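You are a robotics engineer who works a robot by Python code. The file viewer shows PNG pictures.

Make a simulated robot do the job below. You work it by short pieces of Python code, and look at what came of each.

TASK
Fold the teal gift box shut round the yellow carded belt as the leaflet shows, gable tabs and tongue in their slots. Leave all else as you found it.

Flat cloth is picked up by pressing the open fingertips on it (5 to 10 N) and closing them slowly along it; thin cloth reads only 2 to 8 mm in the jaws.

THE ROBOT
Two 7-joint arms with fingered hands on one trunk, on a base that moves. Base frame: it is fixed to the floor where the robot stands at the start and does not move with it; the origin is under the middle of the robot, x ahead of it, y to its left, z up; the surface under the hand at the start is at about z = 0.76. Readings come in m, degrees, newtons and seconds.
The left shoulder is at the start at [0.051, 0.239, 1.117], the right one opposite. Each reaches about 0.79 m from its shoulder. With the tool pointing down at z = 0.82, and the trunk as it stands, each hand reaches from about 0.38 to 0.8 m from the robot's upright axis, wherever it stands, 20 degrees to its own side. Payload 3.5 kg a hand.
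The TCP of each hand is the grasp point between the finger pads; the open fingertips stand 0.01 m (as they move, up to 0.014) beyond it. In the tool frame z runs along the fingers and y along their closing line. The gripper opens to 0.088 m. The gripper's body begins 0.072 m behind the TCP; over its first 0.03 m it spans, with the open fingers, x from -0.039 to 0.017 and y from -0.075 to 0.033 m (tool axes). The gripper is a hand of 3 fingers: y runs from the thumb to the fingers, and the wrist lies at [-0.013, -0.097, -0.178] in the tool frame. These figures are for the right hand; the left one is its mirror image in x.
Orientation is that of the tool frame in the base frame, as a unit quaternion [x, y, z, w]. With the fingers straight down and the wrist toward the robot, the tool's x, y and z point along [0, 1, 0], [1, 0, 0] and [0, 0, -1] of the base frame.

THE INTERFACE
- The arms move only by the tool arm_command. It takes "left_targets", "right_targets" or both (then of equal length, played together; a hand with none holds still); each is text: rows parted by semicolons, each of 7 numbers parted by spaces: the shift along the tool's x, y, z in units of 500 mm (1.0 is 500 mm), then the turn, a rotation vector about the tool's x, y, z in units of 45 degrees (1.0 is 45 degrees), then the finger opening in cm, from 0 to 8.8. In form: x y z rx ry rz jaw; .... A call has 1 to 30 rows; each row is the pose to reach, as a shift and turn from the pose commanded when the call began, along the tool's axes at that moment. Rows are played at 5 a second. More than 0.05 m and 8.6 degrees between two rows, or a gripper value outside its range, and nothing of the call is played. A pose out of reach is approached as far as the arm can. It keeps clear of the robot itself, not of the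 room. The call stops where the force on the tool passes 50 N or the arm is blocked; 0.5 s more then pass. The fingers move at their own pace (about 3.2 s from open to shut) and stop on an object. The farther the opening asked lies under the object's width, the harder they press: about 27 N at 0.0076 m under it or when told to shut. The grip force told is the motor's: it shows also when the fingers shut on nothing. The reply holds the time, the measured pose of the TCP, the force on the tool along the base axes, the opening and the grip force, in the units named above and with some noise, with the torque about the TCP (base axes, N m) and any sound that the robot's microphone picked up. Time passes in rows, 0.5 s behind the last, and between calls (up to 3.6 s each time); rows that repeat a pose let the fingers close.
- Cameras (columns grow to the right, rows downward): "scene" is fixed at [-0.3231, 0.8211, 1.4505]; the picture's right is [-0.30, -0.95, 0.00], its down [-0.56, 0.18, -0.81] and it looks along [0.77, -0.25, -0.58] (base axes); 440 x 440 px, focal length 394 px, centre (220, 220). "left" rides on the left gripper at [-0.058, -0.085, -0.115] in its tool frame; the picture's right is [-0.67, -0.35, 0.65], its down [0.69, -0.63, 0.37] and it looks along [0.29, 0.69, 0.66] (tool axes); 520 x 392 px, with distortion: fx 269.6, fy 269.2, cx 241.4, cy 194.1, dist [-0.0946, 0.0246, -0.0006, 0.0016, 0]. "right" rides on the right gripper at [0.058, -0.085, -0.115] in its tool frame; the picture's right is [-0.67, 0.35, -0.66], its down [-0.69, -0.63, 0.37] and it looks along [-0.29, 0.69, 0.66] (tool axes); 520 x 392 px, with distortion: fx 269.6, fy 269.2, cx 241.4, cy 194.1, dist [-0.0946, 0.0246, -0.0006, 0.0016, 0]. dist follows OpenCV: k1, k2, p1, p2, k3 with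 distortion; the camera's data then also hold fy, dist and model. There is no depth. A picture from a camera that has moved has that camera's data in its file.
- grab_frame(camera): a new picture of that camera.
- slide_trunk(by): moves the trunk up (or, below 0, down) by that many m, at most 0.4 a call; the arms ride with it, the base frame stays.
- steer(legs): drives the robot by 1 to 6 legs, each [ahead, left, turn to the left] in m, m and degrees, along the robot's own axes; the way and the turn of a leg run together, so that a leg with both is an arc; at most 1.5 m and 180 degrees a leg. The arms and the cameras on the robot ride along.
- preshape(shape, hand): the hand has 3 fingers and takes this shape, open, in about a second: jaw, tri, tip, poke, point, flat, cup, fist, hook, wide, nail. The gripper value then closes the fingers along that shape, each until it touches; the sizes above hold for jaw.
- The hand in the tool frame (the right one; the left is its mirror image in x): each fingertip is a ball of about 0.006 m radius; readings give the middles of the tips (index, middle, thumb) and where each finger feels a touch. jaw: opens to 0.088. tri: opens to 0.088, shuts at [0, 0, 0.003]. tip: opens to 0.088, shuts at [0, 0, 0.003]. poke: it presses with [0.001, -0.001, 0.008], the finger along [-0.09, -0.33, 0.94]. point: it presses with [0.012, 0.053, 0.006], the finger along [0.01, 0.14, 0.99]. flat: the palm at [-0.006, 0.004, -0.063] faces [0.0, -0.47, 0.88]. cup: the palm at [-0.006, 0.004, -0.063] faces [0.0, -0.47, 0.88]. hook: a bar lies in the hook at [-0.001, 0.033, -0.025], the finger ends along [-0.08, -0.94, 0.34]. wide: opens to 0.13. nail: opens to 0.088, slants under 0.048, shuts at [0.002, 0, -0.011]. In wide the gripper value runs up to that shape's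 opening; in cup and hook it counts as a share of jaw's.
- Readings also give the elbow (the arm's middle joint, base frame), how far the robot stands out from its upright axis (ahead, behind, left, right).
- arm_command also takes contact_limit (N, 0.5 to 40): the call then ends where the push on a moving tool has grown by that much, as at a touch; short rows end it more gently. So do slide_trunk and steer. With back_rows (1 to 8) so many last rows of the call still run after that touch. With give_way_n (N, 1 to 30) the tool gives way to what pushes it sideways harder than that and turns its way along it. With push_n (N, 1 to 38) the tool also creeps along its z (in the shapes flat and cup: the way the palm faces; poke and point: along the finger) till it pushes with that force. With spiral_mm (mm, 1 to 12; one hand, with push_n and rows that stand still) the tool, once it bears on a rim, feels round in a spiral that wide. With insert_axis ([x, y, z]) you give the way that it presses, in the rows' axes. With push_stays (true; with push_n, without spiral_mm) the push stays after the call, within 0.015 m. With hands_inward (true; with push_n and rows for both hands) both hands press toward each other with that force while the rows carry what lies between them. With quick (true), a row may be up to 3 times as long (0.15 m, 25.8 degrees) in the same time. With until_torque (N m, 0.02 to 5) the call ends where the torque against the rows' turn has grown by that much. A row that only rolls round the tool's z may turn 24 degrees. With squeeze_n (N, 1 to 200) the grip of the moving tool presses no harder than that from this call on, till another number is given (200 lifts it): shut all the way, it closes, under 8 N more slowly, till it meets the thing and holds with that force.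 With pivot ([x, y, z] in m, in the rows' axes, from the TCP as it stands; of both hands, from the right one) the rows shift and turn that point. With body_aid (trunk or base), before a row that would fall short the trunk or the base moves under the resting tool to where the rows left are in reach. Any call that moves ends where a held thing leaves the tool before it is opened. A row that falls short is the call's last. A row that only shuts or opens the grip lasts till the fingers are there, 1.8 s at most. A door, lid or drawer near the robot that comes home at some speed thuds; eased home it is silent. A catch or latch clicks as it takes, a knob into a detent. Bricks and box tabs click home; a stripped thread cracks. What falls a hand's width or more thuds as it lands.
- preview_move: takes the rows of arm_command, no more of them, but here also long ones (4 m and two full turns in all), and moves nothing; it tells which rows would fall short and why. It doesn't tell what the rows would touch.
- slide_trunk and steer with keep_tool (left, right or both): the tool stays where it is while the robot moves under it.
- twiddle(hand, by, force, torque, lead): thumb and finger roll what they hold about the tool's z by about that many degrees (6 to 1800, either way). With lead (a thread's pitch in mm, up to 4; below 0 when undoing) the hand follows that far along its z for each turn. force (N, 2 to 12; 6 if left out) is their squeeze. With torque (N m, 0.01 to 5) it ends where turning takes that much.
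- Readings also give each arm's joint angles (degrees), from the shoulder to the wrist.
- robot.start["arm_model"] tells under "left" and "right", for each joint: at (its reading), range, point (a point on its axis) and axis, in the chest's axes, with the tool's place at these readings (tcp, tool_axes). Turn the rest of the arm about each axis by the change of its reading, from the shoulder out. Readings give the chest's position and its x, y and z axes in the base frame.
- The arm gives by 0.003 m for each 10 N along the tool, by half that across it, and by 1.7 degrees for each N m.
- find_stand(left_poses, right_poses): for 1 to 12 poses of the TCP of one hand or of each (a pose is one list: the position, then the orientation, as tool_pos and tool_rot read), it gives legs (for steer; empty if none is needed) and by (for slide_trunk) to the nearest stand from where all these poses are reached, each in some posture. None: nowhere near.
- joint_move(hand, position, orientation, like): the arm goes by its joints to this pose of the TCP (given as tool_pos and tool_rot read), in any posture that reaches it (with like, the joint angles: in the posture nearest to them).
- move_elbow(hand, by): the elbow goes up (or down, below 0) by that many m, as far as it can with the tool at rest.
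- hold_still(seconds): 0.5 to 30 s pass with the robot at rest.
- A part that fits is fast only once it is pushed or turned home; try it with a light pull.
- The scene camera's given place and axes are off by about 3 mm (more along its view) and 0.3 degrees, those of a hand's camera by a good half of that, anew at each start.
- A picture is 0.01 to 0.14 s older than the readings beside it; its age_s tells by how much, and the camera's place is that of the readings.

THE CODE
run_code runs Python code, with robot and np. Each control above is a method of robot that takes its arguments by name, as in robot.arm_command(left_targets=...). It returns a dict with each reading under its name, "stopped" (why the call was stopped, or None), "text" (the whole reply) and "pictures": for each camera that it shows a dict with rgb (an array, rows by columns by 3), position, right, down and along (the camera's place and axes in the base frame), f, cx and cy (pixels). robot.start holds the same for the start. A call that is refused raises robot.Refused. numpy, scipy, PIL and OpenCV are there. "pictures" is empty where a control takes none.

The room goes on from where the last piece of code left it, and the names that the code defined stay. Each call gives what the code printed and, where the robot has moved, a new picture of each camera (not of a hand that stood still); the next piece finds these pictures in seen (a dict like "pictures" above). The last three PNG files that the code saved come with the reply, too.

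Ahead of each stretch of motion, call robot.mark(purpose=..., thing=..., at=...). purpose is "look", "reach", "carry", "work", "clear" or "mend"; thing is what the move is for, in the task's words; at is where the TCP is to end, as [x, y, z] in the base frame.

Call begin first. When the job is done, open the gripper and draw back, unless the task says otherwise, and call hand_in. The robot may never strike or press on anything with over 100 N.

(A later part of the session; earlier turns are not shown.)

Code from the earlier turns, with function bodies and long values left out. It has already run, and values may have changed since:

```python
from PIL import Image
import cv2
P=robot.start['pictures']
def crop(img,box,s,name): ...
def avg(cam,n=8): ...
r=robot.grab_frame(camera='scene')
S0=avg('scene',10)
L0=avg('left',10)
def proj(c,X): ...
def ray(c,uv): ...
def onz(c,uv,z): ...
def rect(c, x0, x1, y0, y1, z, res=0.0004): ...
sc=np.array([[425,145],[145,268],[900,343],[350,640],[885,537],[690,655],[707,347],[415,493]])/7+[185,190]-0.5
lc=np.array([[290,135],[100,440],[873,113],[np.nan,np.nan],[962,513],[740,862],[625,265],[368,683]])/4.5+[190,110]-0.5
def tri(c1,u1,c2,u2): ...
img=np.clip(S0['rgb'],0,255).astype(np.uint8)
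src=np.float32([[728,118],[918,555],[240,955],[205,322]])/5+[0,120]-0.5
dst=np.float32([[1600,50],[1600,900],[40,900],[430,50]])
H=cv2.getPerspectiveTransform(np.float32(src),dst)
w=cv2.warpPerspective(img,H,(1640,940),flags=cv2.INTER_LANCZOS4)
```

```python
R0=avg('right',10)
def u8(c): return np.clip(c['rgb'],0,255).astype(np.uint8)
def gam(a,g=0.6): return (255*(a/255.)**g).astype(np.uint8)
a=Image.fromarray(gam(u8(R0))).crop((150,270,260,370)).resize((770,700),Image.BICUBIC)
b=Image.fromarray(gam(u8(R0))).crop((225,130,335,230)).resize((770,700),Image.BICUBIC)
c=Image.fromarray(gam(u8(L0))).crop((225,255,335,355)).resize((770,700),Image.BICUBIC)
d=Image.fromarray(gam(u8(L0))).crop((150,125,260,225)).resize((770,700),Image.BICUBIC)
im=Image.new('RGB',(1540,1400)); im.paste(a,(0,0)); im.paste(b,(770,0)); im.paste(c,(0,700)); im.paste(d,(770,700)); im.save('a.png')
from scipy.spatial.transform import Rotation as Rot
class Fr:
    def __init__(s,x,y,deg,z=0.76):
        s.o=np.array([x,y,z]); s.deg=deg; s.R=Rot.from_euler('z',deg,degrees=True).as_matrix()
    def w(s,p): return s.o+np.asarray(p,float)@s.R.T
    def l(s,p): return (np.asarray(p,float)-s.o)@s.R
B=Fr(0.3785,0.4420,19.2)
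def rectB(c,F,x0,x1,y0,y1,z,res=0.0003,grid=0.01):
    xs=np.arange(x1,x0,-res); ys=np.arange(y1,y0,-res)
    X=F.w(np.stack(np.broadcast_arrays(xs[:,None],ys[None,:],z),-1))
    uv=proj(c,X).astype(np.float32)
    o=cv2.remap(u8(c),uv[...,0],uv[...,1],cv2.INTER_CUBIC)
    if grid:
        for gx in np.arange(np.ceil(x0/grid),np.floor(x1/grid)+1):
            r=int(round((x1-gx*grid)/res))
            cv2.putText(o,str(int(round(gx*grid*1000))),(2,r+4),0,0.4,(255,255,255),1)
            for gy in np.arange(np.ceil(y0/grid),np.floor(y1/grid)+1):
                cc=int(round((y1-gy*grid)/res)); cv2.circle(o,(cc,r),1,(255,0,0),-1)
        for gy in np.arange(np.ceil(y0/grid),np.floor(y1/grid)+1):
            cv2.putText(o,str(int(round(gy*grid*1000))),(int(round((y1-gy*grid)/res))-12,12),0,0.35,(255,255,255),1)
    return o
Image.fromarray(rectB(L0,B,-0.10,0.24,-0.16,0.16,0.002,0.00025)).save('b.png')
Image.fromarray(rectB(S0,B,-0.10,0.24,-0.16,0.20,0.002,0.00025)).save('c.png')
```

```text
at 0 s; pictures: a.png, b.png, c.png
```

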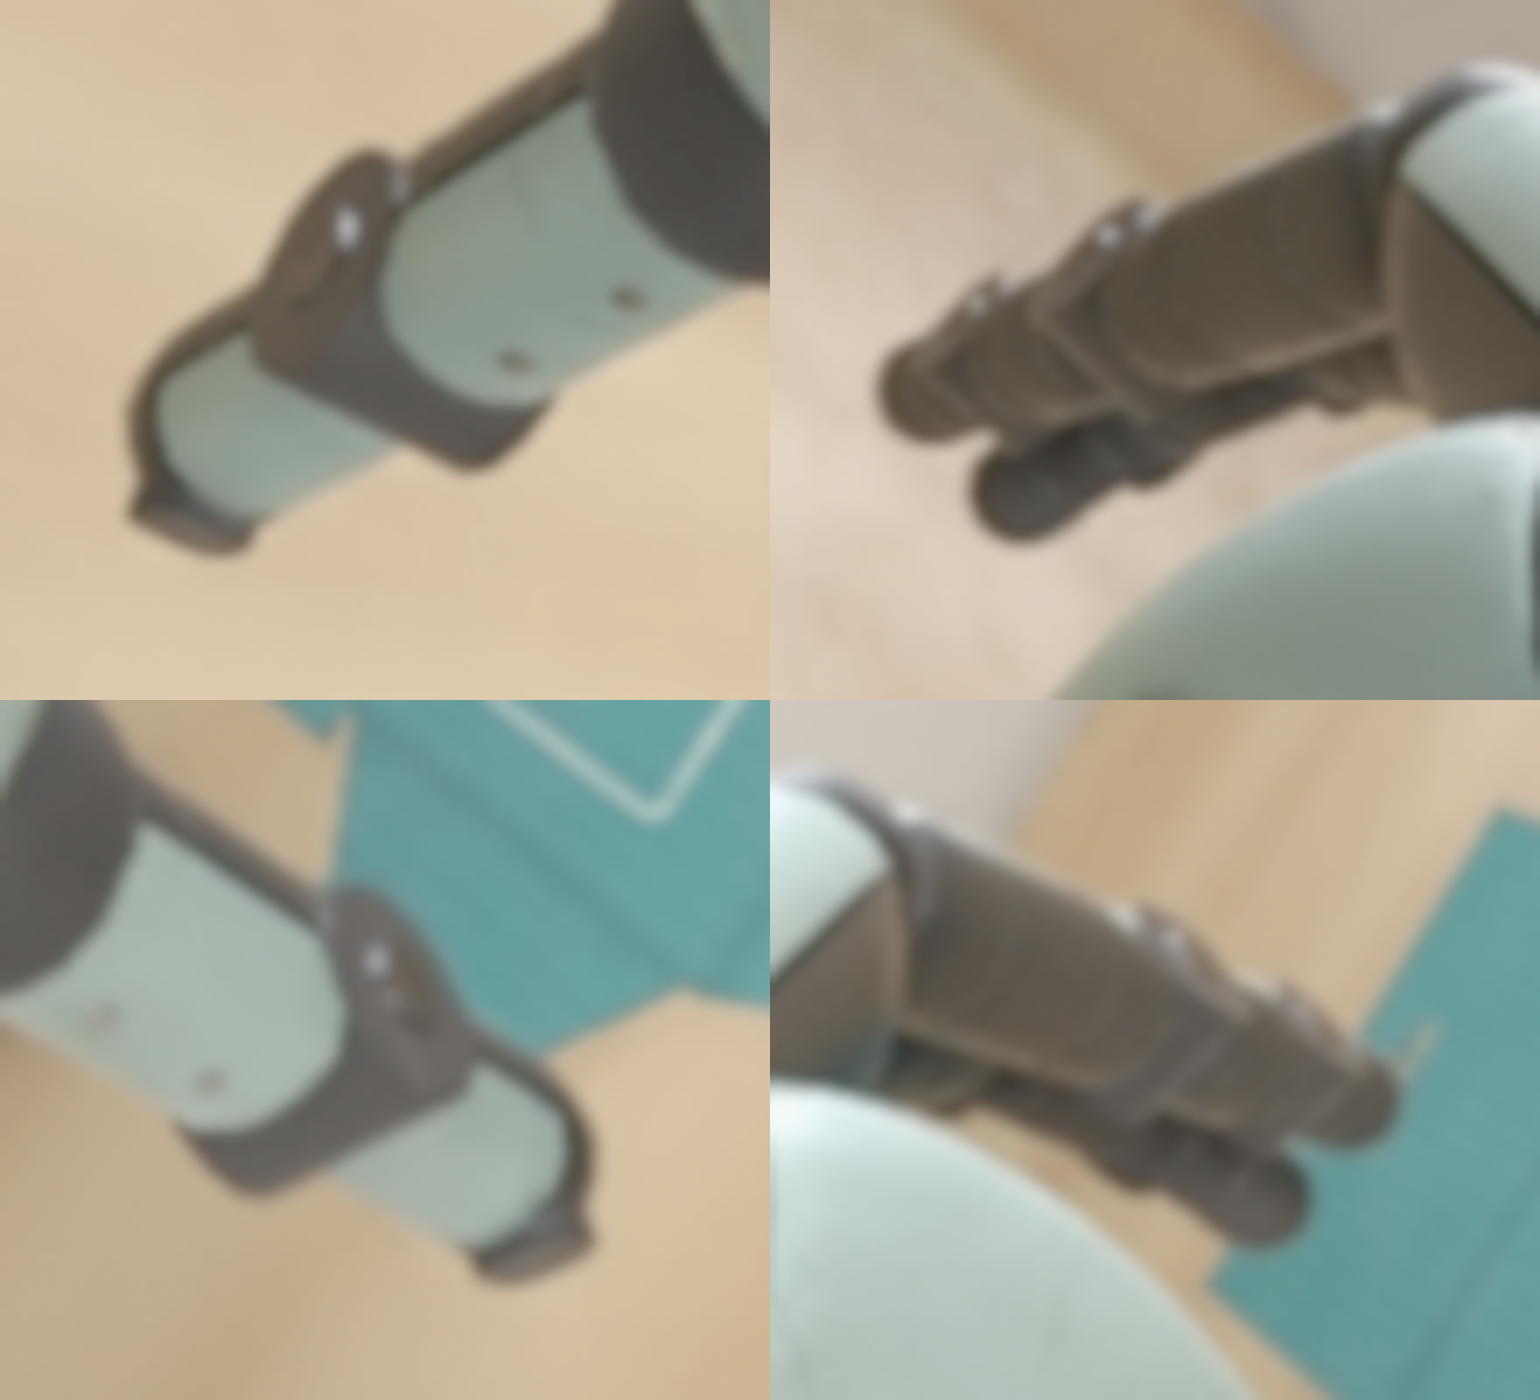

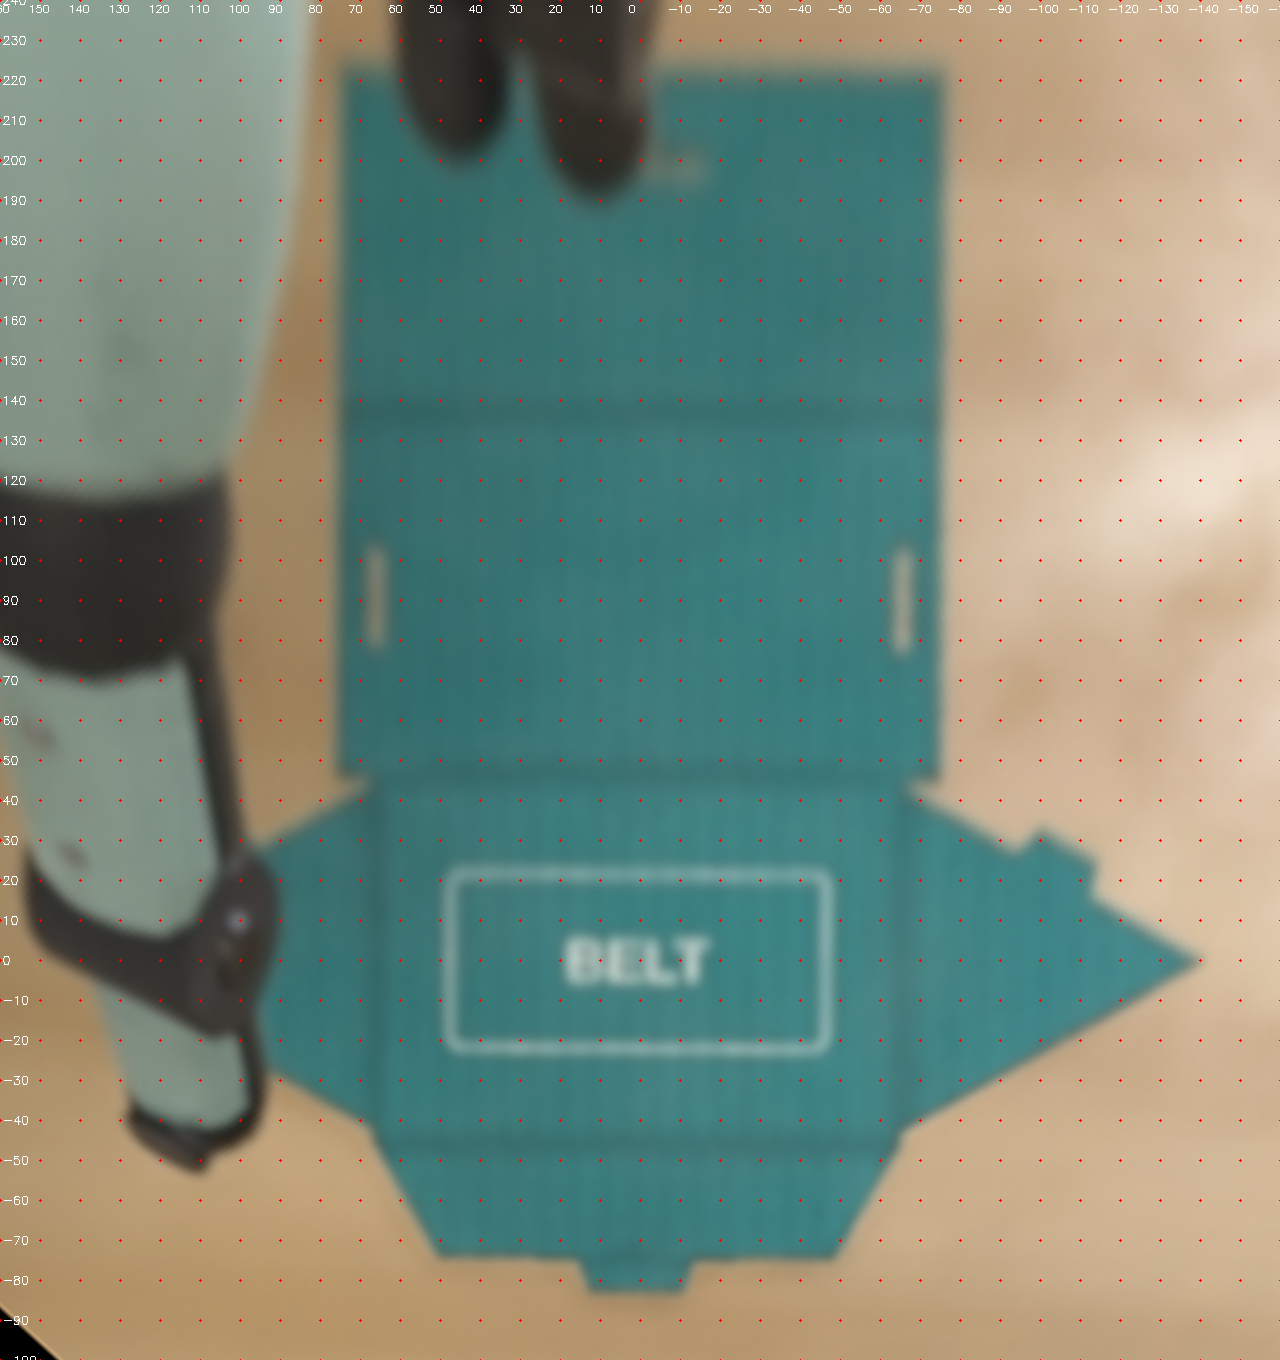

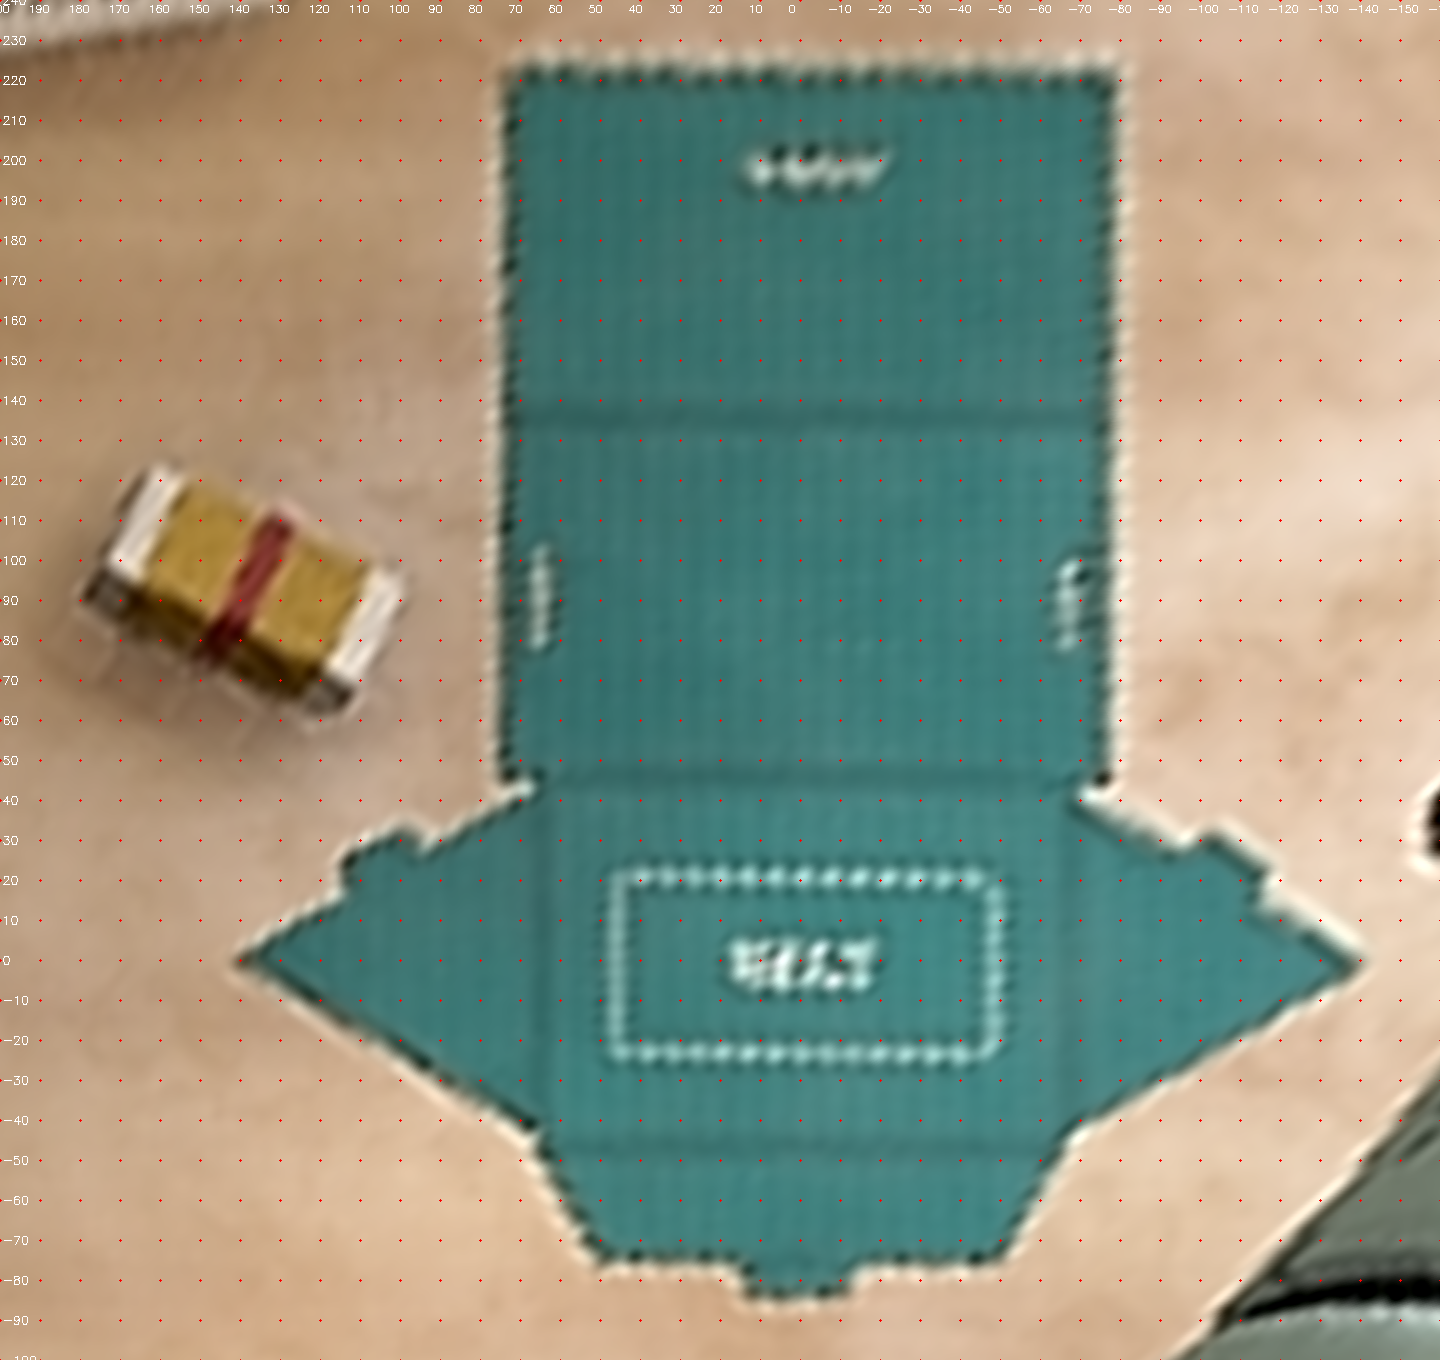

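```python
from scipy.optimize import least_squares
from scipy.spatial.transform import Slerp
AM=robot.start['arm_model']; last=robot.start
def fk(h,q):
    m=AM[h]; Rr=np.eye(3); t=np.zeros(3); pts=[]
    for i in range(7):
        p=np.array(m['point'][i]); a=np.array(m['axis'][i]); pts.append(Rr@p+t)
        Ri=Rot.from_rotvec(a*np.radians(q[i]-m['at'][i])).as_matrix()
        t=Rr@(p-Ri@p)+t; Rr=Rr@Ri
    return Rr@np.array(m['tcp'])+t, Rr@np.array(m['tool_axes']).T, np.array(pts)
def chest(r=None,stand=None):
    r=r or last
    cp=np.array(r['chest position']); cR=np.array(r['chest axes']).T
    if stand is not None:
        x,y,hd=r['robot x, y, heading']; Rz=Rot.from_euler('z',stand[2]-hd,degrees=True).as_matrix()
        cp=Rz@(cp-[x,y,0])+[stand[0],stand[1],stand[3] if len(stand)>3 else 0]; cR=Rz@cR
    return cp,cR
def ik(h,p,Rm,q0,ch,w=0.0003):
    cp,cR=ch; pl=cR.T@(p-cp); Rl=cR.T@Rm; rg=np.array(AM[h]['range'])
    def f(q):
        a,b,_=fk(h,q); return np.r_[(a-pl)*10,Rot.from_matrix(b@Rl.T).as_rotvec()*2,(q-q0)*w]
    s=least_squares(f,np.clip(q0,rg[:,0]+2.1,rg[:,1]-2.1),bounds=(rg[:,0]+2,rg[:,1]-2),x_scale=30,max_nfev=60)
    a,b,pts=fk(h,s.x)
    return s.x,np.linalg.norm(s.fun[:6]),pts@cR.T+cp
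RD=np.array([[0,1,0],[1,0,0],[0,0,-1.]]).T
def ori(yaw=0,tilt=0,roll=0,F=None):
    # yaw: heading of tool y from box u (left +); tilt: fingers swing toward tool y (wrist goes down); roll: fingers swing toward tool x (left)
    F=F or B
    return F.R@Rot.from_euler('z',yaw,degrees=True).as_matrix()@Rot.from_euler('x',roll,degrees=True).as_matrix()@Rot.from_euler('y',-tilt,degrees=True).as_matrix()@RD
for h in ['left','right']:
    cp,cR=chest(); a,b,pts=fk(h,last[h+'_joint angles']); print(cR@a+cp,last[h+'_tool_pos'],cR@pts[3]+cp)
print(B.l([0,0,0.76]), B.l(S0['position']))
print(B.R.T@ori(0,30,0),B.R.T@ori(0,0,30))
for su,sv in [(-0.50,0),(-0.56,0),(-0.56,-0.08)]:
    s=B.w([su,sv,0]); ch=chest(stand=(s[0],s[1],19.2)); print('stand',su,sv)
    for h,p,o in [('left',(.085,.145,.01),(-28,0,0)),('left',(0,0,.01),(0,0,0)),('left',(0,.1,.04),(-90,30,0)),('left',(0,.1,.04),(-60,30,0)),('left',(-.03,0.02,.01),(-30,20,0)),('left',(.12,.06,.03),(-90,20,0)),('left',(.12,.06,.03),(-120,20,0)),('left',(-.06,0,.02),(0,30,0)),('left',(0.2,0,.01),(0,-10,0))]:
        q,e,pts=ik(h,B.w(p),ori(*o),np.array(last[h+'_joint angles']),ch); print(h,p,o,q.round(0),round(e,3),B.l(pts[3]).round(2))
        p2=(p[0],-p[1],p[2]);o2=(-o[0],o[1],-o[2])
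        q,e,pts=ik('right',B.w(p2),ori(*o2),np.array(last['right_joint angles']),ch); print('     right',q.round(0),round(e,3),B.l(pts[3]).round(2))
```

```text
[0.2938 0.4438 0.9577] [0.2964, 0.4447, 0.9546] [-0.0723  0.5068  1.0478]
[0.4856 0.048  0.9589] [0.4884, 0.0494, 0.9574] [ 0.3711 -0.2346  1.2336]
[-0.5028 -0.2929  0.    ] [-0.5379  0.5887  0.6905]
[[-0.     0.866  0.5  ]
 [ 1.    -0.    -0.   ]
 [ 0.     0.5   -0.866]] [[ 0.     1.     0.   ]
 [ 0.866 -0.     0.5  ]
 [ 0.5    0.    -0.866]]
stand -0.5 0
left (0.085, 0.145, 0.01) (-28, 0, 0) [ 39.  20. -13.  88.  54. -87.  22.] 0.001 [-0.25  0.31  0.12]
     right [  91.   50. -108.   89. -136.   29. -126.] 0.0 [-0.15 -0.37  0.36]
left (0, 0, 0.01) (0, 0, 0) [  33.   -3.  -28.   97.   20. -107.   70.] 0.001 [-0.3   0.19  0.08]
     right [  96.   27. -106.   98. -160.   78.  -89.] 0.0 [-0.12 -0.25  0.35]
left (0, 0.1, 0.04) (-90, 30, 0) [  36.   10.    9.   80.  114. -118.  -35.] 0.001 [-0.27  0.27  0.1 ]
     right [  83.   54. -107.   81. -153.  -50. -113.] 0.001 [-0.17 -0.4   0.33]
left (0, 0.1, 0.04) (-60, 30, 0) [ 21.  13.  -1. 103.  87. -78. -29.] 0.0 [-0.35  0.3   0.07]
     right [  59.   63.  -77.  104. -162.   -2. -130.] 0.001 [-0.23 -0.46  0.27]
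left (-0.03, 0.02, 0.01) (-30, 20, 0) [ 14.   4. -24. 113.  23. -68.  19.] 0.001 [-0.39  0.24  0.05]
     right [  34.   35.  -43.  108. -162.   50. -170.] 0.528 [-0.29 -0.38  0.12]
left (0.12, 0.06, 0.03) (-90, 20, 0) [  70.    8.   19.   26.   85. -103.  -62.] 0.004 [-0.15  0.22  0.22]
     right [  86.   23. -112.   25. -151.  -76.  -86.] 0.004 [-0.13 -0.25  0.28]
left (0.12, 0.06, 0.03) (-120, 20, 0) [  79.   14.  -25.   11.  126. -111.  -79.] 0.47 [-0.13  0.21  0.27]
     right [  86.   16. -111.   11. -151. -102.  -88.] 0.478 [-0.13 -0.21  0.27]
left (-0.06, 0, 0.02) (0, 30, 0) [ 13.   4. -47. 112. -25. -80.  76.] 0.001 [-0.4   0.23  0.05]
     right [ 128.  -17. -145.  110. -162.   91.  -25.] 0.001 [-0.21 -0.02  0.41]
left (0.2, 0, 0.01) (0, -10, 0) [ 85.  -1. -40.  11.  50. -59.  49.] 0.199 [-0.15  0.12  0.28]
     right [  89.    0.  -85.   11. -117.   54. -157.] 0.224 [-0.15 -0.13  0.28]
stand -0.56 0
left (0.085, 0.145, 0.01) (-28, 0, 0) [ 50.  16. -10.  69.  52. -80.  12.] 0.001 [-0.27  0.28  0.15]
     right [  84.   44.  -94.   69. -114.   33. -160.] 0.001 [-0.2  -0.35  0.32]
left (0, 0, 0.01) (0, 0, 0) [ 43.  -3. -24.  83.  20. -98.  66.] 0.001 [-0.32  0.18  0.11]
     right [  95.   25. -103.   83. -152.   69.  -97.] 0.0 [-0.18 -0.25  0.34]
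left (0, 0.1, 0.04) (-90, 30, 0) [  49.    9.   16.   59.  108. -120.  -44.] 0.001 [-0.27  0.25  0.14]
     right [  84.   45. -106.   60. -150.  -63. -103.] 0.001 [-0.21 -0.36  0.31]
left (0, 0.1, 0.04) (-60, 30, 0) [ 31.  19.  -5.  88.  91. -70. -34.] 0.001 [-0.35  0.31  0.09]
     right [  70.   57.  -87.   90. -154.  -12. -126.] 0.001 [-0.25 -0.43  0.29]
left (-0.03, 0.02, 0.01) (-30, 20, 0) [ 24.   4. -20. 102.  27. -65.  16.] 0.0 [-0.4   0.24  0.06]
     right [  43.   33.  -46.   97. -162.   48. -167.] 0.378 [-0.3  -0.36  0.14]
left (0.12, 0.06, 0.03) (-90, 20, 0) [ 78.  15. -23.  11. 120. -83. -76.] 0.37 [-0.19  0.22  0.27]
     right [  85.   17. -108.   11. -155.  -76.  -85.] 0.377 [-0.19 -0.22  0.27]
left (0.12, 0.06, 0.03) (-120, 20, 0) [ 82.  16. -48.  11. 143. -99. -86.] 0.873 [-0.19  0.21  0.28]
     right [  88.   16. -113.   11. -152.  -93.  -93.] 0.881 [-0.19 -0.22  0.28]
left (-0.06, 0, 0.02) (0, 30, 0) [ 21.   2. -40. 103. -21. -75.  73.] 0.001 [-0.42  0.22  0.06]
     right [ 123.   -8. -145.  101. -162.   84.  -34.] 0.096 [-0.23 -0.06  0.41]
left (0.2, 0, 0.01) (0, -10, 0) [ 86.   2. -59.  11.  65. -49.  48.] 0.63 [-0.2   0.13  0.28]
     right [  89.    2.  -89.   11. -111.   45. -154.] 0.654 [-0.2  -0.14  0.28]
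stand -0.56 -0.08
left (0.085, 0.145, 0.01) (-28, 0, 0) [ 47.  22.  -3.  68.  59. -81.   3.] 0.001 [-0.28  0.23  0.15]
     right [  87.   33.  -95.   65. -120.   36. -151.] 0.001 [-0.19 -0.38  0.31]
left (0, 0, 0.01) (0, 0, 0) [ 38.   6. -19.  93.  27. -99.  60.] 0.001 [-0.33  0.15  0.09]
     right [  96.   11. -102.   68. -147.   70. -101.] 0.0 [-0.19 -0.25  0.32]
left (0, 0.1, 0.04) (-90, 30, 0) [  50.   16.   23.   53.  116. -131.  -43.] 0.001 [-0.27  0.21  0.15]
     right [  86.   36. -106.   59. -152.  -54. -103.] 0.001 [-0.19 -0.4   0.31]
left (0, 0.1, 0.04) (-60, 30, 0) [ 31.  16.  13.  85.  97. -89. -37.] 0.0 [-0.36  0.23  0.09]
     right [  70.   47.  -83.   88. -161.   -1. -125.] 0.001 [-0.23 -0.47  0.27]
left (-0.03, 0.02, 0.01) (-30, 20, 0) [ 20.  12. -12. 106.  40. -65.   9.] 0.0 [-0.41  0.2   0.06]
     right [ 118.    5. -137.   86. -162.   43.  -55.] 0.414 [-0.2  -0.2   0.42]
left (0.12, 0.06, 0.03) (-90, 20, 0) [ 76.  21. -17.  11. 119. -91. -76.] 0.384 [-0.19  0.18  0.27]
     right [  87.   10. -112.   11. -154.  -67.  -85.] 0.443 [-0.2  -0.27  0.27]
left (0.12, 0.06, 0.03) (-120, 20, 0) [  79.   20.  -21.   11.  121. -109.  -84.] 0.87 [-0.19  0.17  0.28]
     right [  89.   10. -107.   11. -161.  -85.  -92.] 0.955 [-0.19 -0.26  0.28]
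left (-0.06, 0, 0.02) (0, 30, 0) [ 12.   5. -28. 112. -16. -64.  57.] 0.001 [-0.46  0.16  0.05]
     right [ 118.  -10. -136.   88. -162.   87.  -48.] 0.001 [-0.23 -0.14  0.39]
left (0.2, 0, 0.01) (0, -10, 0) [ 84.   8. -54.  11.  66. -50.  39.] 0.457 [-0.19  0.09  0.28]
     right [  90.   -4.  -84.   11. -122.   44. -145.] 0.903 [-0.22 -0.19  0.28]
at 0 s; pictures: none, as the robot has not moved
```

```python
from scipy.interpolate import PchipInterpolator, CubicSpline
CMD={}; JAW={'left':8.8,'right':8.8}
def meas(h,r=None):
    r=r or last
    return np.array(r[h+'_tool_pos']),Rot.from_quat(r[h+'_tool_rot']).as_matrix()
def sync(hs=('left','right')):
    for h in hs: CMD[h]=meas(h)
sync()
def upd(r):
    global last
    last={**last,**r}; return r
def path(h,wps,v=0.035,w=7.0,start=None,n=None,ease=True):
    p0,Q0,j0=start if start is not None else (*CMD[h],JAW[h])
    P=np.array([p0]+[x[0] for x in wps]); Rs=Rot.from_matrix([Q0]+[x[1] for x in wps]); J=np.array([j0]+[x[2] for x in wps])
    d=np.maximum(np.linalg.norm(np.diff(P,axis=0),axis=1)/v,np.degrees((Rs[1:]*Rs[:-1].inv()).magnitude())/w); d=np.maximum(d,1e-3)
    T=np.r_[0,np.cumsum(d)]
    if n is None: n=int(np.ceil(T[-1]))+(2 if ease else 0)
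    st=np.ones(n)
    if ease and n>3: st[0]=0.5; st[-1]=0.35; st[-2]=0.75
    t=np.minimum(np.cumsum(st)/st.sum()*T[-1],T[-1])
    pp=PchipInterpolator(T,P)(t); rr=Slerp(T,Rs)(t).as_matrix(); jj=np.interp(t,T,J)
    return list(zip(pp,rr,jj))
def txt(h,rows):
    p0,Q0=CMD[h]; o=[]
    for p,Q,j in rows:
        s=Q0.T@(p-p0)/0.5; rv=np.degrees(Rot.from_matrix(Q0.T@Q).as_rotvec())/45
        o.append(' '.join('%.5f'%x for x in [*s,*rv])+' %.2f'%j)
    return '; '.join(o)
def tips(h,r=None):
    r=r or last; p,Q=meas(h,r); return p+np.array(r[h+'_fingertips'])@Q.T
def rep(r,hs):
    print('t',r.get('clock'),'stopped:',r.get('stopped'))
    for h in hs:
        print(' ',h,'tcp',(B.l(r[h+'_tool_pos'])*1000).round(1),'F',(np.array(r[h+'_wrist_force'])@B.R).round(1),'w',r[h+'_gripper_width'],'g',r[h+'_gripper_force'],'tips',(B.l(tips(h,r))*1000).round(1).tolist())
    known=('clock','left_tool','right_tool','left_wrist','right_wrist','left_moment','right_moment','left_gripper','right_gripper','left_shape','right_shape','left_fingertips','right_fingertips','left_joint','right_joint','left_elbow','right_elbow','trunk travel','robot x','stands out','chest')
    for l in r['text'].split('\n'):
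        if not l.startswith(known): print('   >',l)
def play(left=None,right=None,quiet=False,**kw):
    D={h:list(x) for h,x in (('left',left),('right',right)) if x}
    n=max(len(x) for x in D.values())
    for h in D: D[h]+= [D[h][-1]]*(n-len(D[h]))
    for i in range(0,n,30):
        r=upd(robot.arm_command(**{h+'_targets':txt(h,D[h][i:i+30]) for h in D},**kw))
        for h in D:
            e=D[h][i:i+30][-1]; CMD[h]=(e[0],e[1]); JAW[h]=e[2]
        if r['stopped'] or 'push_n' in kw or 'give_way_n' in kw: sync(D.keys())
        if r['stopped']: break
    if not quiet: rep(r,D.keys())
    return r
def prev(left=None,right=None):
    D={h:list(x) for h,x in (('left',left),('right',right)) if x}
    n=max(len(x) for x in D.values())
    for h in D: D[h]+= [D[h][-1]]*(n-len(D[h]))
    k=int(np.ceil(n/30)); idx=list(range(n-1,-1,-k))[::-1]
    print(robot.preview_move(**{h+'_targets':txt(h,[D[h][i] for i in idx]) for h in D})['text'])
W0=Fr(0,0,0)
stand=B.w([-0.49,0,0]); WS=Fr(stand[0],stand[1],19.2)
rows=path('left',[(np.array([0.46,0.33,0.955]),ori(-20,0,0,W0),8.8)])
prev(left=rows)
robot.mark(purpose='reach',thing='yellow carded belt',at=WS.w([0.46,0.33,0.195]).tolist())
play(left=rows)
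print(last['left_elbow'],last['stands out'],stand)
```

```text
every row is in reach
left fingertips at the last pose, as now bent (base frame): [[0.503, 0.308, 0.956], [0.509, 0.321, 0.955], [0.412, 0.347, 0.957]]
t 2.9 stopped: None
  left tcp [  38.8 -132.4  198.5] F [-0.1  0.6  0.7] w 0.0881 g 0.0 tips [[73.7, -167.4, 196.3], [83.2, -156.9, 195.1], [-0.3, -100.5, 197.9]]
   > left joints allow a turn about the tool's z of: [0.0, 0.0]
[0.1412, 0.4806, 1.2764] [0.551, 0.23, 0.56, 0.307] [-0.0842  0.2809  0.76  ]
at 3 s; pictures: scene, left
```

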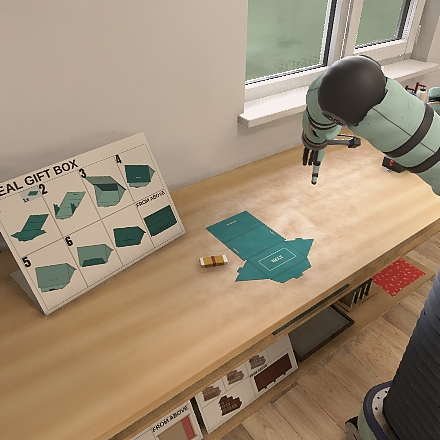

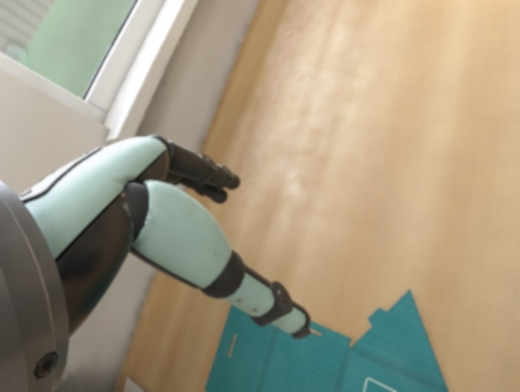

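```python
print(last['text'])
L1=avg('left',6)
Image.fromarray(rectB(L1,B,-0.10,0.24,-0.16,0.16,0.002,0.0003)).save('b.png')
```

```text
clock: 2.9
left_tool_pos: [0.4587, 0.3297, 0.9585]
left_tool_rot: [0.819, 0.574, 0.002, -0.001]
left_wrist_force: [-0.3, 0.5, 0.7]
left_moment: [-0.01, 0.0, 0.03]
left_gripper_width: 0.0881
left_gripper_force: 0.0
left_shape: jaw
left_fingertips: [[-0.0051, 0.0491, 0.0022], [0.009, 0.0499, 0.0035], [0.0001, -0.0505, 0.0006]]
left_joint angles: [-13.4, 127.1, 9.8, 121.5, 102.3, -26.9, 33.4]
left_elbow: [0.1412, 0.4806, 1.2764]
right_tool_pos: [0.4884, 0.0493, 0.9574]
right_tool_rot: [0.707, 0.707, -0.001, 0.0]
right_wrist_force: [-0.1, 0.3, -0.3]
right_moment: [0.05, -0.04, -0.01]
right_gripper_width: 0.0879
right_gripper_force: 0.1
right_shape: jaw
right_fingertips: [[0.0045, 0.0488, 0.0026], [-0.0092, 0.0495, 0.0027], [-0.0007, -0.0504, 0.0008]]
right_joint angles: [118.3, 31.4, -94.8, 104.9, -137.9, 88.5, -100.8]
right_elbow: [0.3707, -0.2368, 1.2376]
left joints allow a turn about the tool's z of: [0.0, 0.0]
trunk travel left (down, up): [-0.196, 0.259]
robot x, y, heading: [0.0022, 0.0037, 0.1]
stands out: [0.551, 0.23, 0.56, 0.307]
chest position: [0.027, 0.0014, 1.1175]
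chest axes: [[0.9839, -0.0003, -0.1789], [0.0, 1.0, -0.0016], [0.1789, 0.0015, 0.9839]]
at 3 s; pictures: b.png
```

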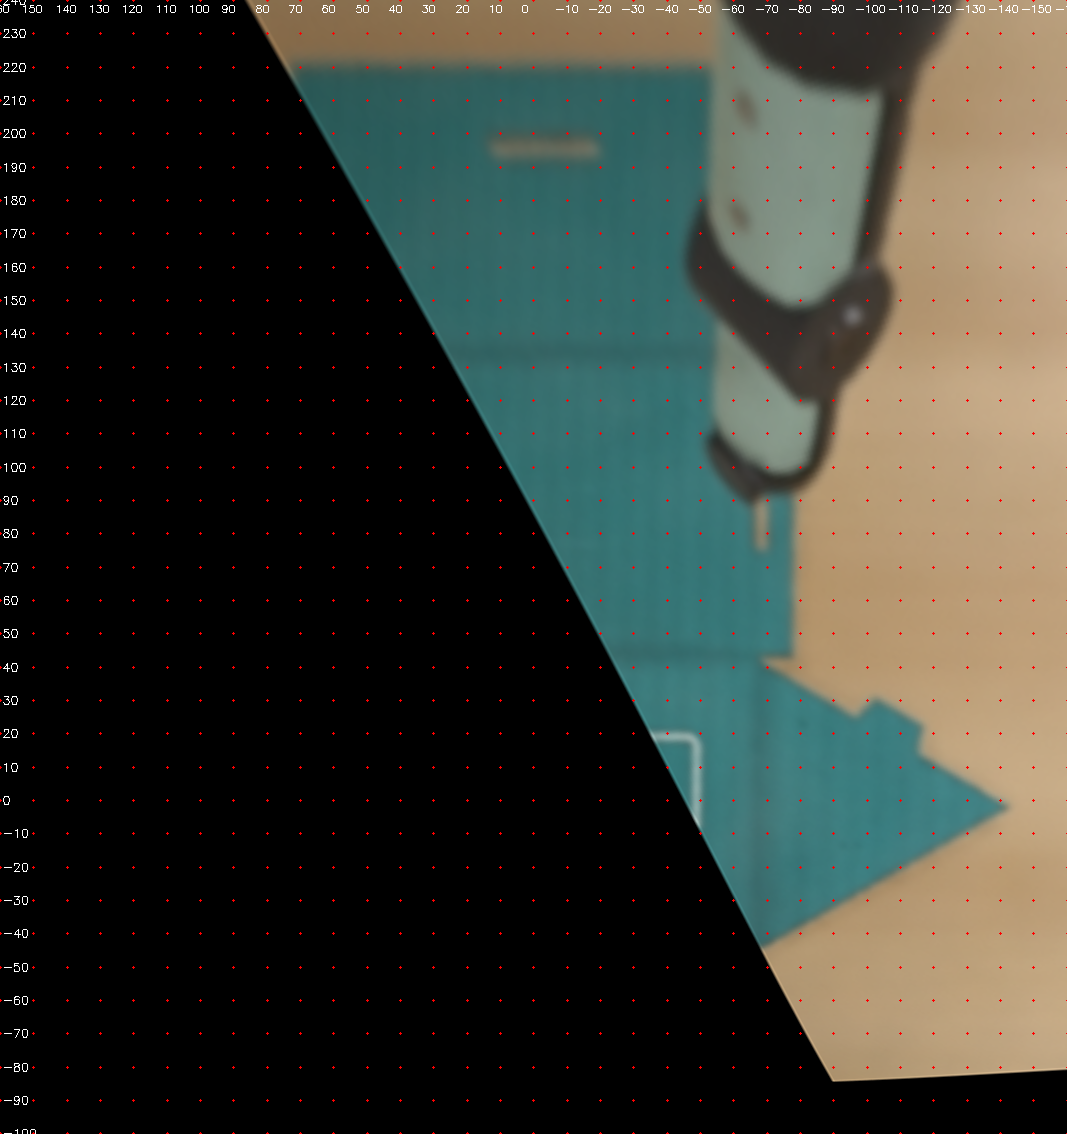

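```python
x,y,hd=last['robot x, y, heading']; th=np.radians(19.2-hd)
D=Rot.from_euler('z',-np.radians(hd)-th/2).apply([stand[0]-x,stand[1]-y,0])*(th/2)/np.sin(th/2)
print(D)
r=upd(robot.steer(legs=[[float(D[0]),float(D[1]),float(np.degrees(th))]])); sync()
print(r['text']); rep(r,['left','right'])
```

```text
[-0.0389  0.2891  0.    ]
clock: 5.5
left_tool_pos: [0.2382, 0.7367, 0.9579]
left_tool_rot: [0.71, 0.704, 0.0, 0.001]
left_wrist_force: [-0.7, -0.2, -0.4]
left_moment: [-0.03, 0.01, -0.01]
left_gripper_width: 0.0881
left_gripper_force: 0.1
left_shape: jaw
left_fingertips: [[-0.0051, 0.0491, 0.0022], [0.009, 0.0499, 0.0035], [0.0001, -0.0505, 0.0006]]
left_joint angles: [-13.7, 127.1, 10.1, 121.3, 102.7, -26.7, 33.0]
left_elbow: [-0.1138, 0.7754, 1.2756]
right_tool_pos: [0.3578, 0.4833, 0.9572]
right_tool_rot: [0.579, 0.816, -0.002, 0.0]
right_wrist_force: [-0.6, -0.7, -0.5]
right_moment: [-0.01, 0.02, -0.02]
right_gripper_width: 0.0879
right_gripper_force: 0.0
right_shape: jaw
right_fingertips: [[0.0045, 0.0488, 0.0026], [-0.0092, 0.0495, 0.0027], [-0.0007, -0.0504, 0.0008]]
right_joint angles: [118.3, 31.5, -94.8, 105.0, -137.9, 88.4, -100.8]
right_elbow: [0.3414, 0.1747, 1.235]
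trunk travel left (down, up): [-0.196, 0.258]
robot x, y, heading: [-0.0855, 0.2746, 19.4]
stands out: [0.551, 0.261, 0.56, 0.307]
chest position: [-0.0612, 0.2845, 1.1174]
chest axes: [[0.9287, 0.3247, -0.1789], [-0.3303, 0.9439, -0.0016], [0.1684, 0.0606, 0.9839]]
t 5.5 stopped: None
  left tcp [-35.6 324.4 197.9] F [-0.7  0.  -0.4] w 0.0881 g 0.1 tips [[8.9, 303.1, 195.8], [14.4, 316.1, 194.5], [-83.1, 341.6, 197.2]]
  right tcp [ -6.   45.8 197.2] F [-0.8 -0.5 -0.5] w 0.0879 g 0.0 tips [[42.8, 50.4, 194.4], [43.5, 36.7, 194.4], [-56.4, 45.0, 196.6]]
at 6 s; pictures: scene, right, left
```

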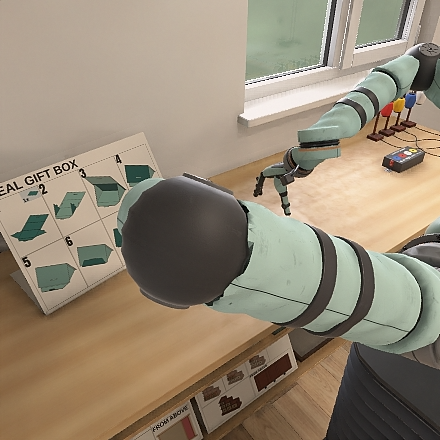

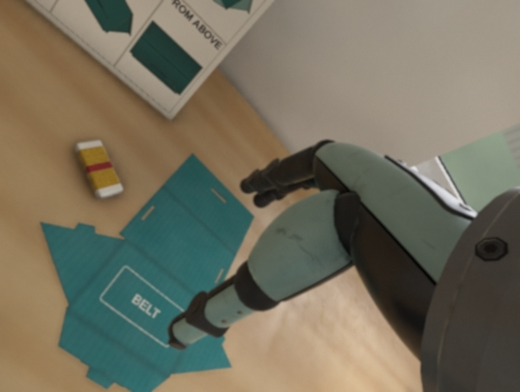

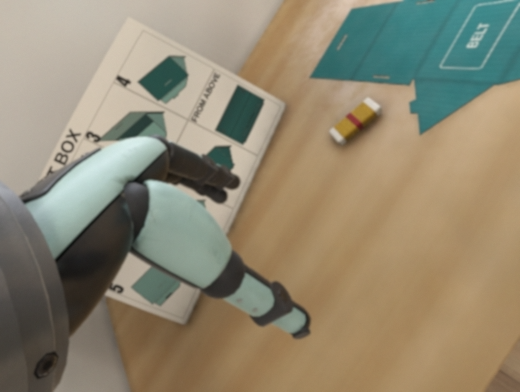

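```python
L2=avg('left',10); R2=avg('right',10)
fs=[robot.grab_frame(camera='right')['pictures']['right'] for _ in range(3)]
for f in fs: print(f['position'],f['along'])
Image.fromarray(rectB(L2,B,-0.10,0.24,-0.16,0.2,0.002,0.0003)).save('a.png')
Image.fromarray(rectB(R2,B,-0.10,0.24,-0.16,0.2,0.002,0.0003)).save('b.png')
Image.fromarray(np.hstack([rectB(c,B,0.04,0.14,0.09,0.19,0.014,0.0002) for c in (S0,L2,R2)])).save('c.png')
```

```text
[0.2595 0.5092 1.0714] [ 0.7489 -0.0423 -0.6614]
[0.2595 0.5092 1.0714] [ 0.7489 -0.0423 -0.6614]
[0.2595 0.5092 1.0714] [ 0.7489 -0.0423 -0.6614]
at 6 s; pictures: a.png, b.png, c.png
```

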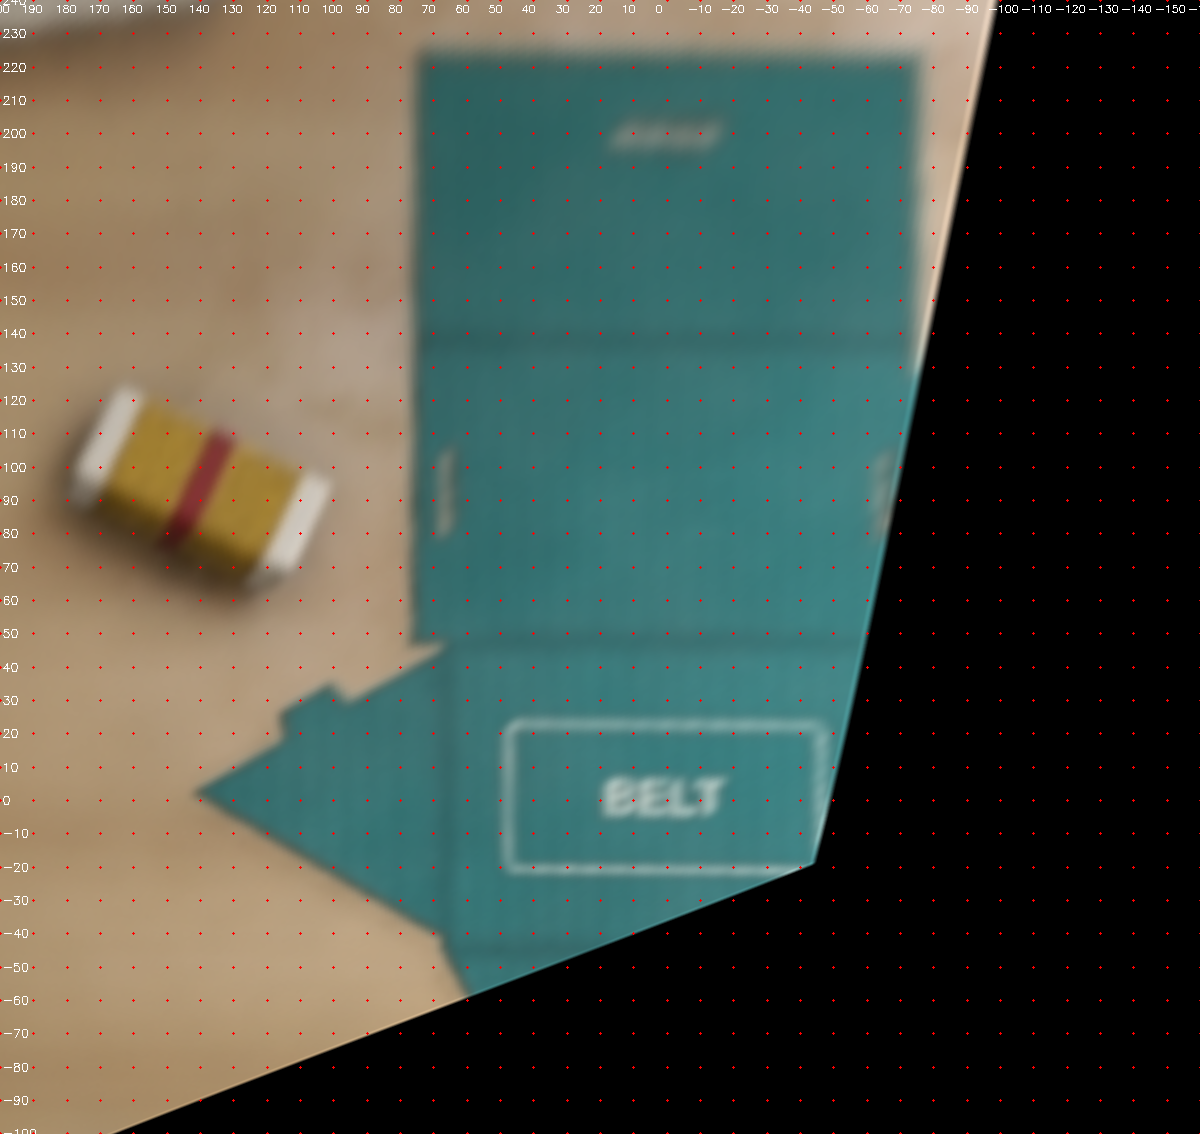

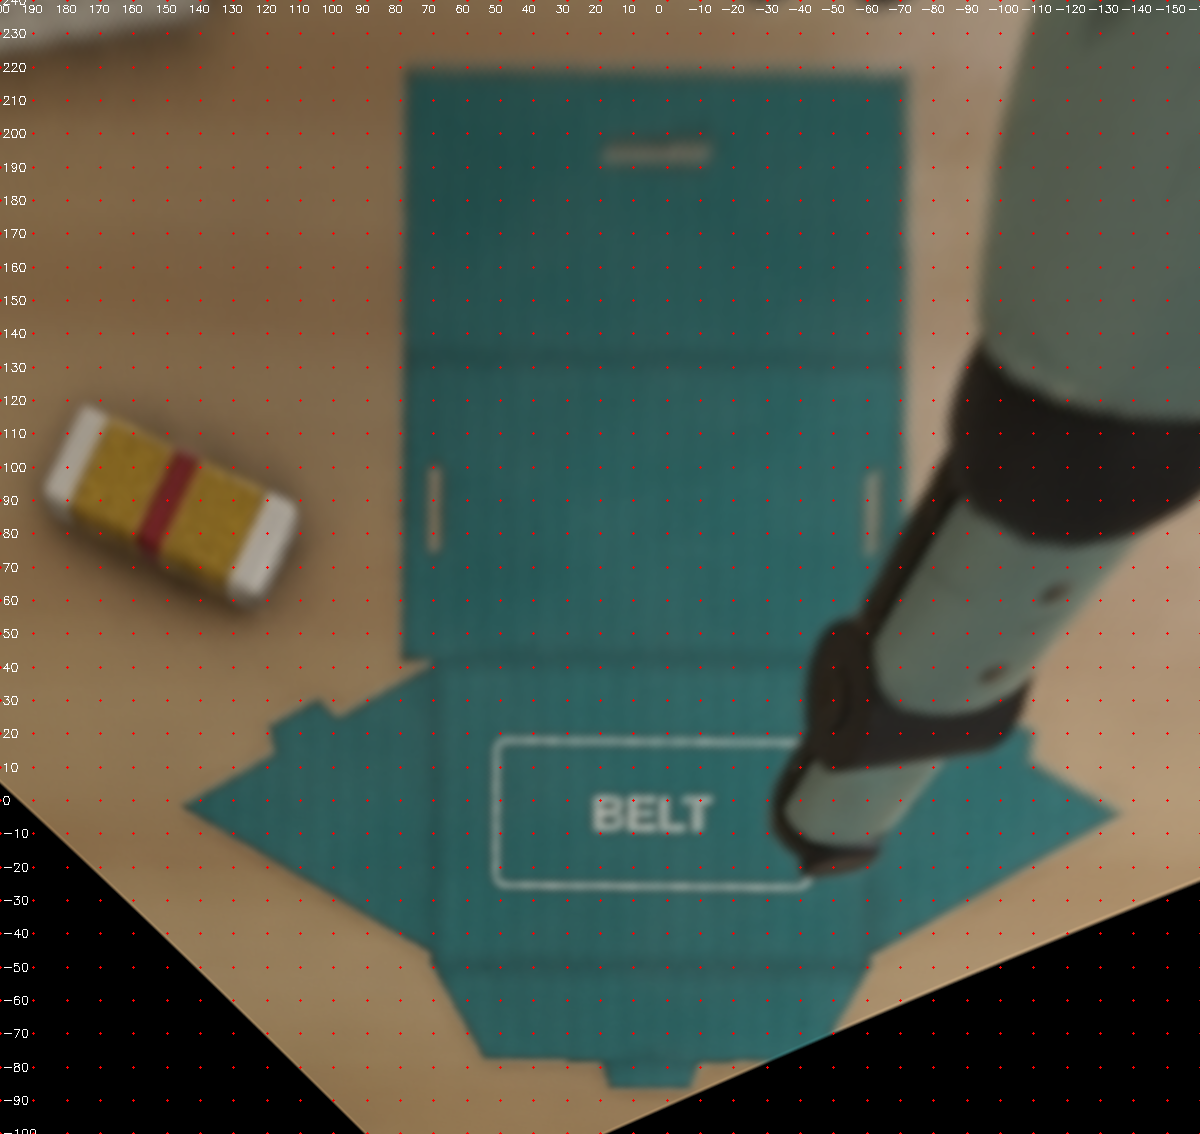

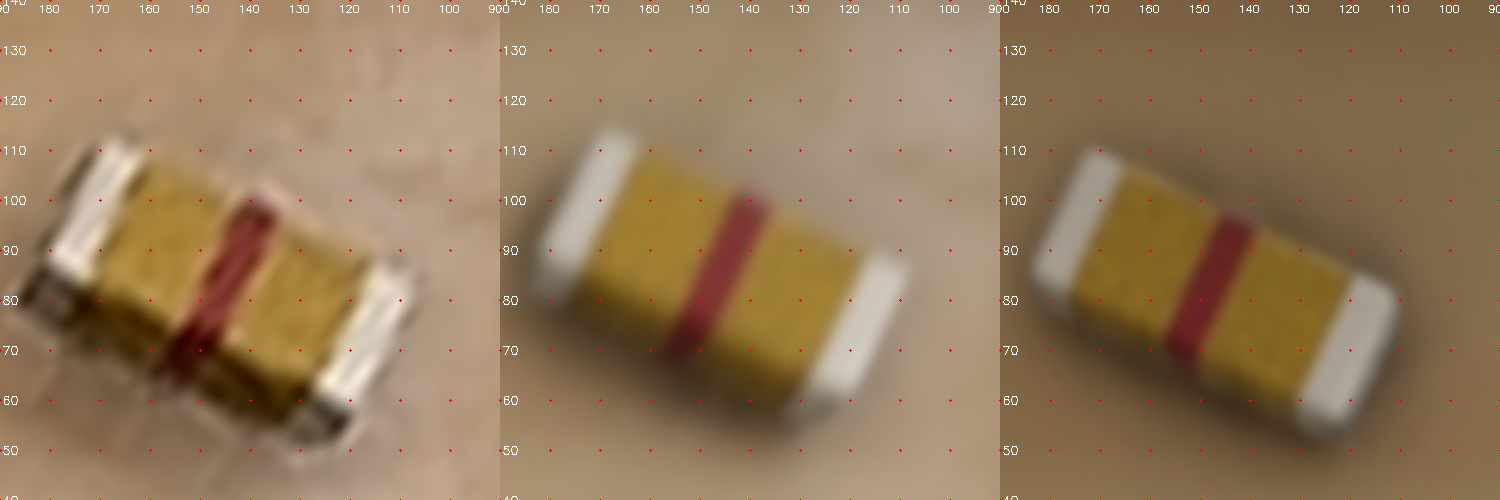

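```python
def zoom(c,box,s,g=0.7):
    x0,y0,x1,y1=box
    M=np.array([[s,0,-x0*s],[0,s,-y0*s]],float)
    return cv2.warpAffine(gam(u8(c),g),M,(int((x1-x0)*s),int((y1-y0)*s)),flags=cv2.INTER_CUBIC)
def ballpts(c,p,rad=0.006):
    d=p-c['position']; d/=np.linalg.norm(d); a=np.cross(d,[0.3,0.5,1]); a/=np.linalg.norm(a); b=np.cross(d,a)
    t=np.linspace(0,2*np.pi,24,endpoint=False)[:,None]
    return p+rad*(np.cos(t)*a+np.sin(t)*b)
def dots(o,c,X,box,s,col=(255,0,0),r=2):
    for u in (proj(c,np.asarray(X).reshape(-1,3))-box[:2])*s: cv2.circle(o,(int(round(u[0])),int(round(u[1]))),r,col,-1)
ims=[]
for h,c,boxes in (('right',R2,[(155,300,215,360),(230,160,290,220)]),('left',L2,[(260,290,320,350),(190,155,250,215)])):
    row=[]
    for bx in boxes:
        o=zoom(c,bx,10)
        for t in tips(h): dots(o,c,ballpts(c,t),bx,10)
        row.append(o)
    ims.append(np.hstack(row))
    p,Q=meas(h); print(Q.T@(c['position']-p),Q.T@c['along'],Q.T@c['right'])
Image.fromarray(np.vstack(ims)).save('a.png')
for h,c in (('right',R0),('left',L0)):
    p,Q=meas(h,robot.start); print(Q.T@(c['position']-p),Q.T@c['along'],Q.T@c['right'])
```

```text
[ 0.0566 -0.0846 -0.1141] [-0.2857  0.6951  0.6598] [-0.6711  0.3464 -0.6555]
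[-0.0581 -0.0845 -0.1145] [0.2851 0.6949 0.6601] [-0.6692 -0.3487  0.6562]
[ 0.0586 -0.086  -0.1134] [-0.2863  0.6943  0.6602] [-0.6687  0.3487 -0.6567]
[-0.0588 -0.085  -0.1148] [0.2866 0.6932 0.6613] [-0.6704 -0.3481  0.6553]
at 6 s; pictures: a.png
```

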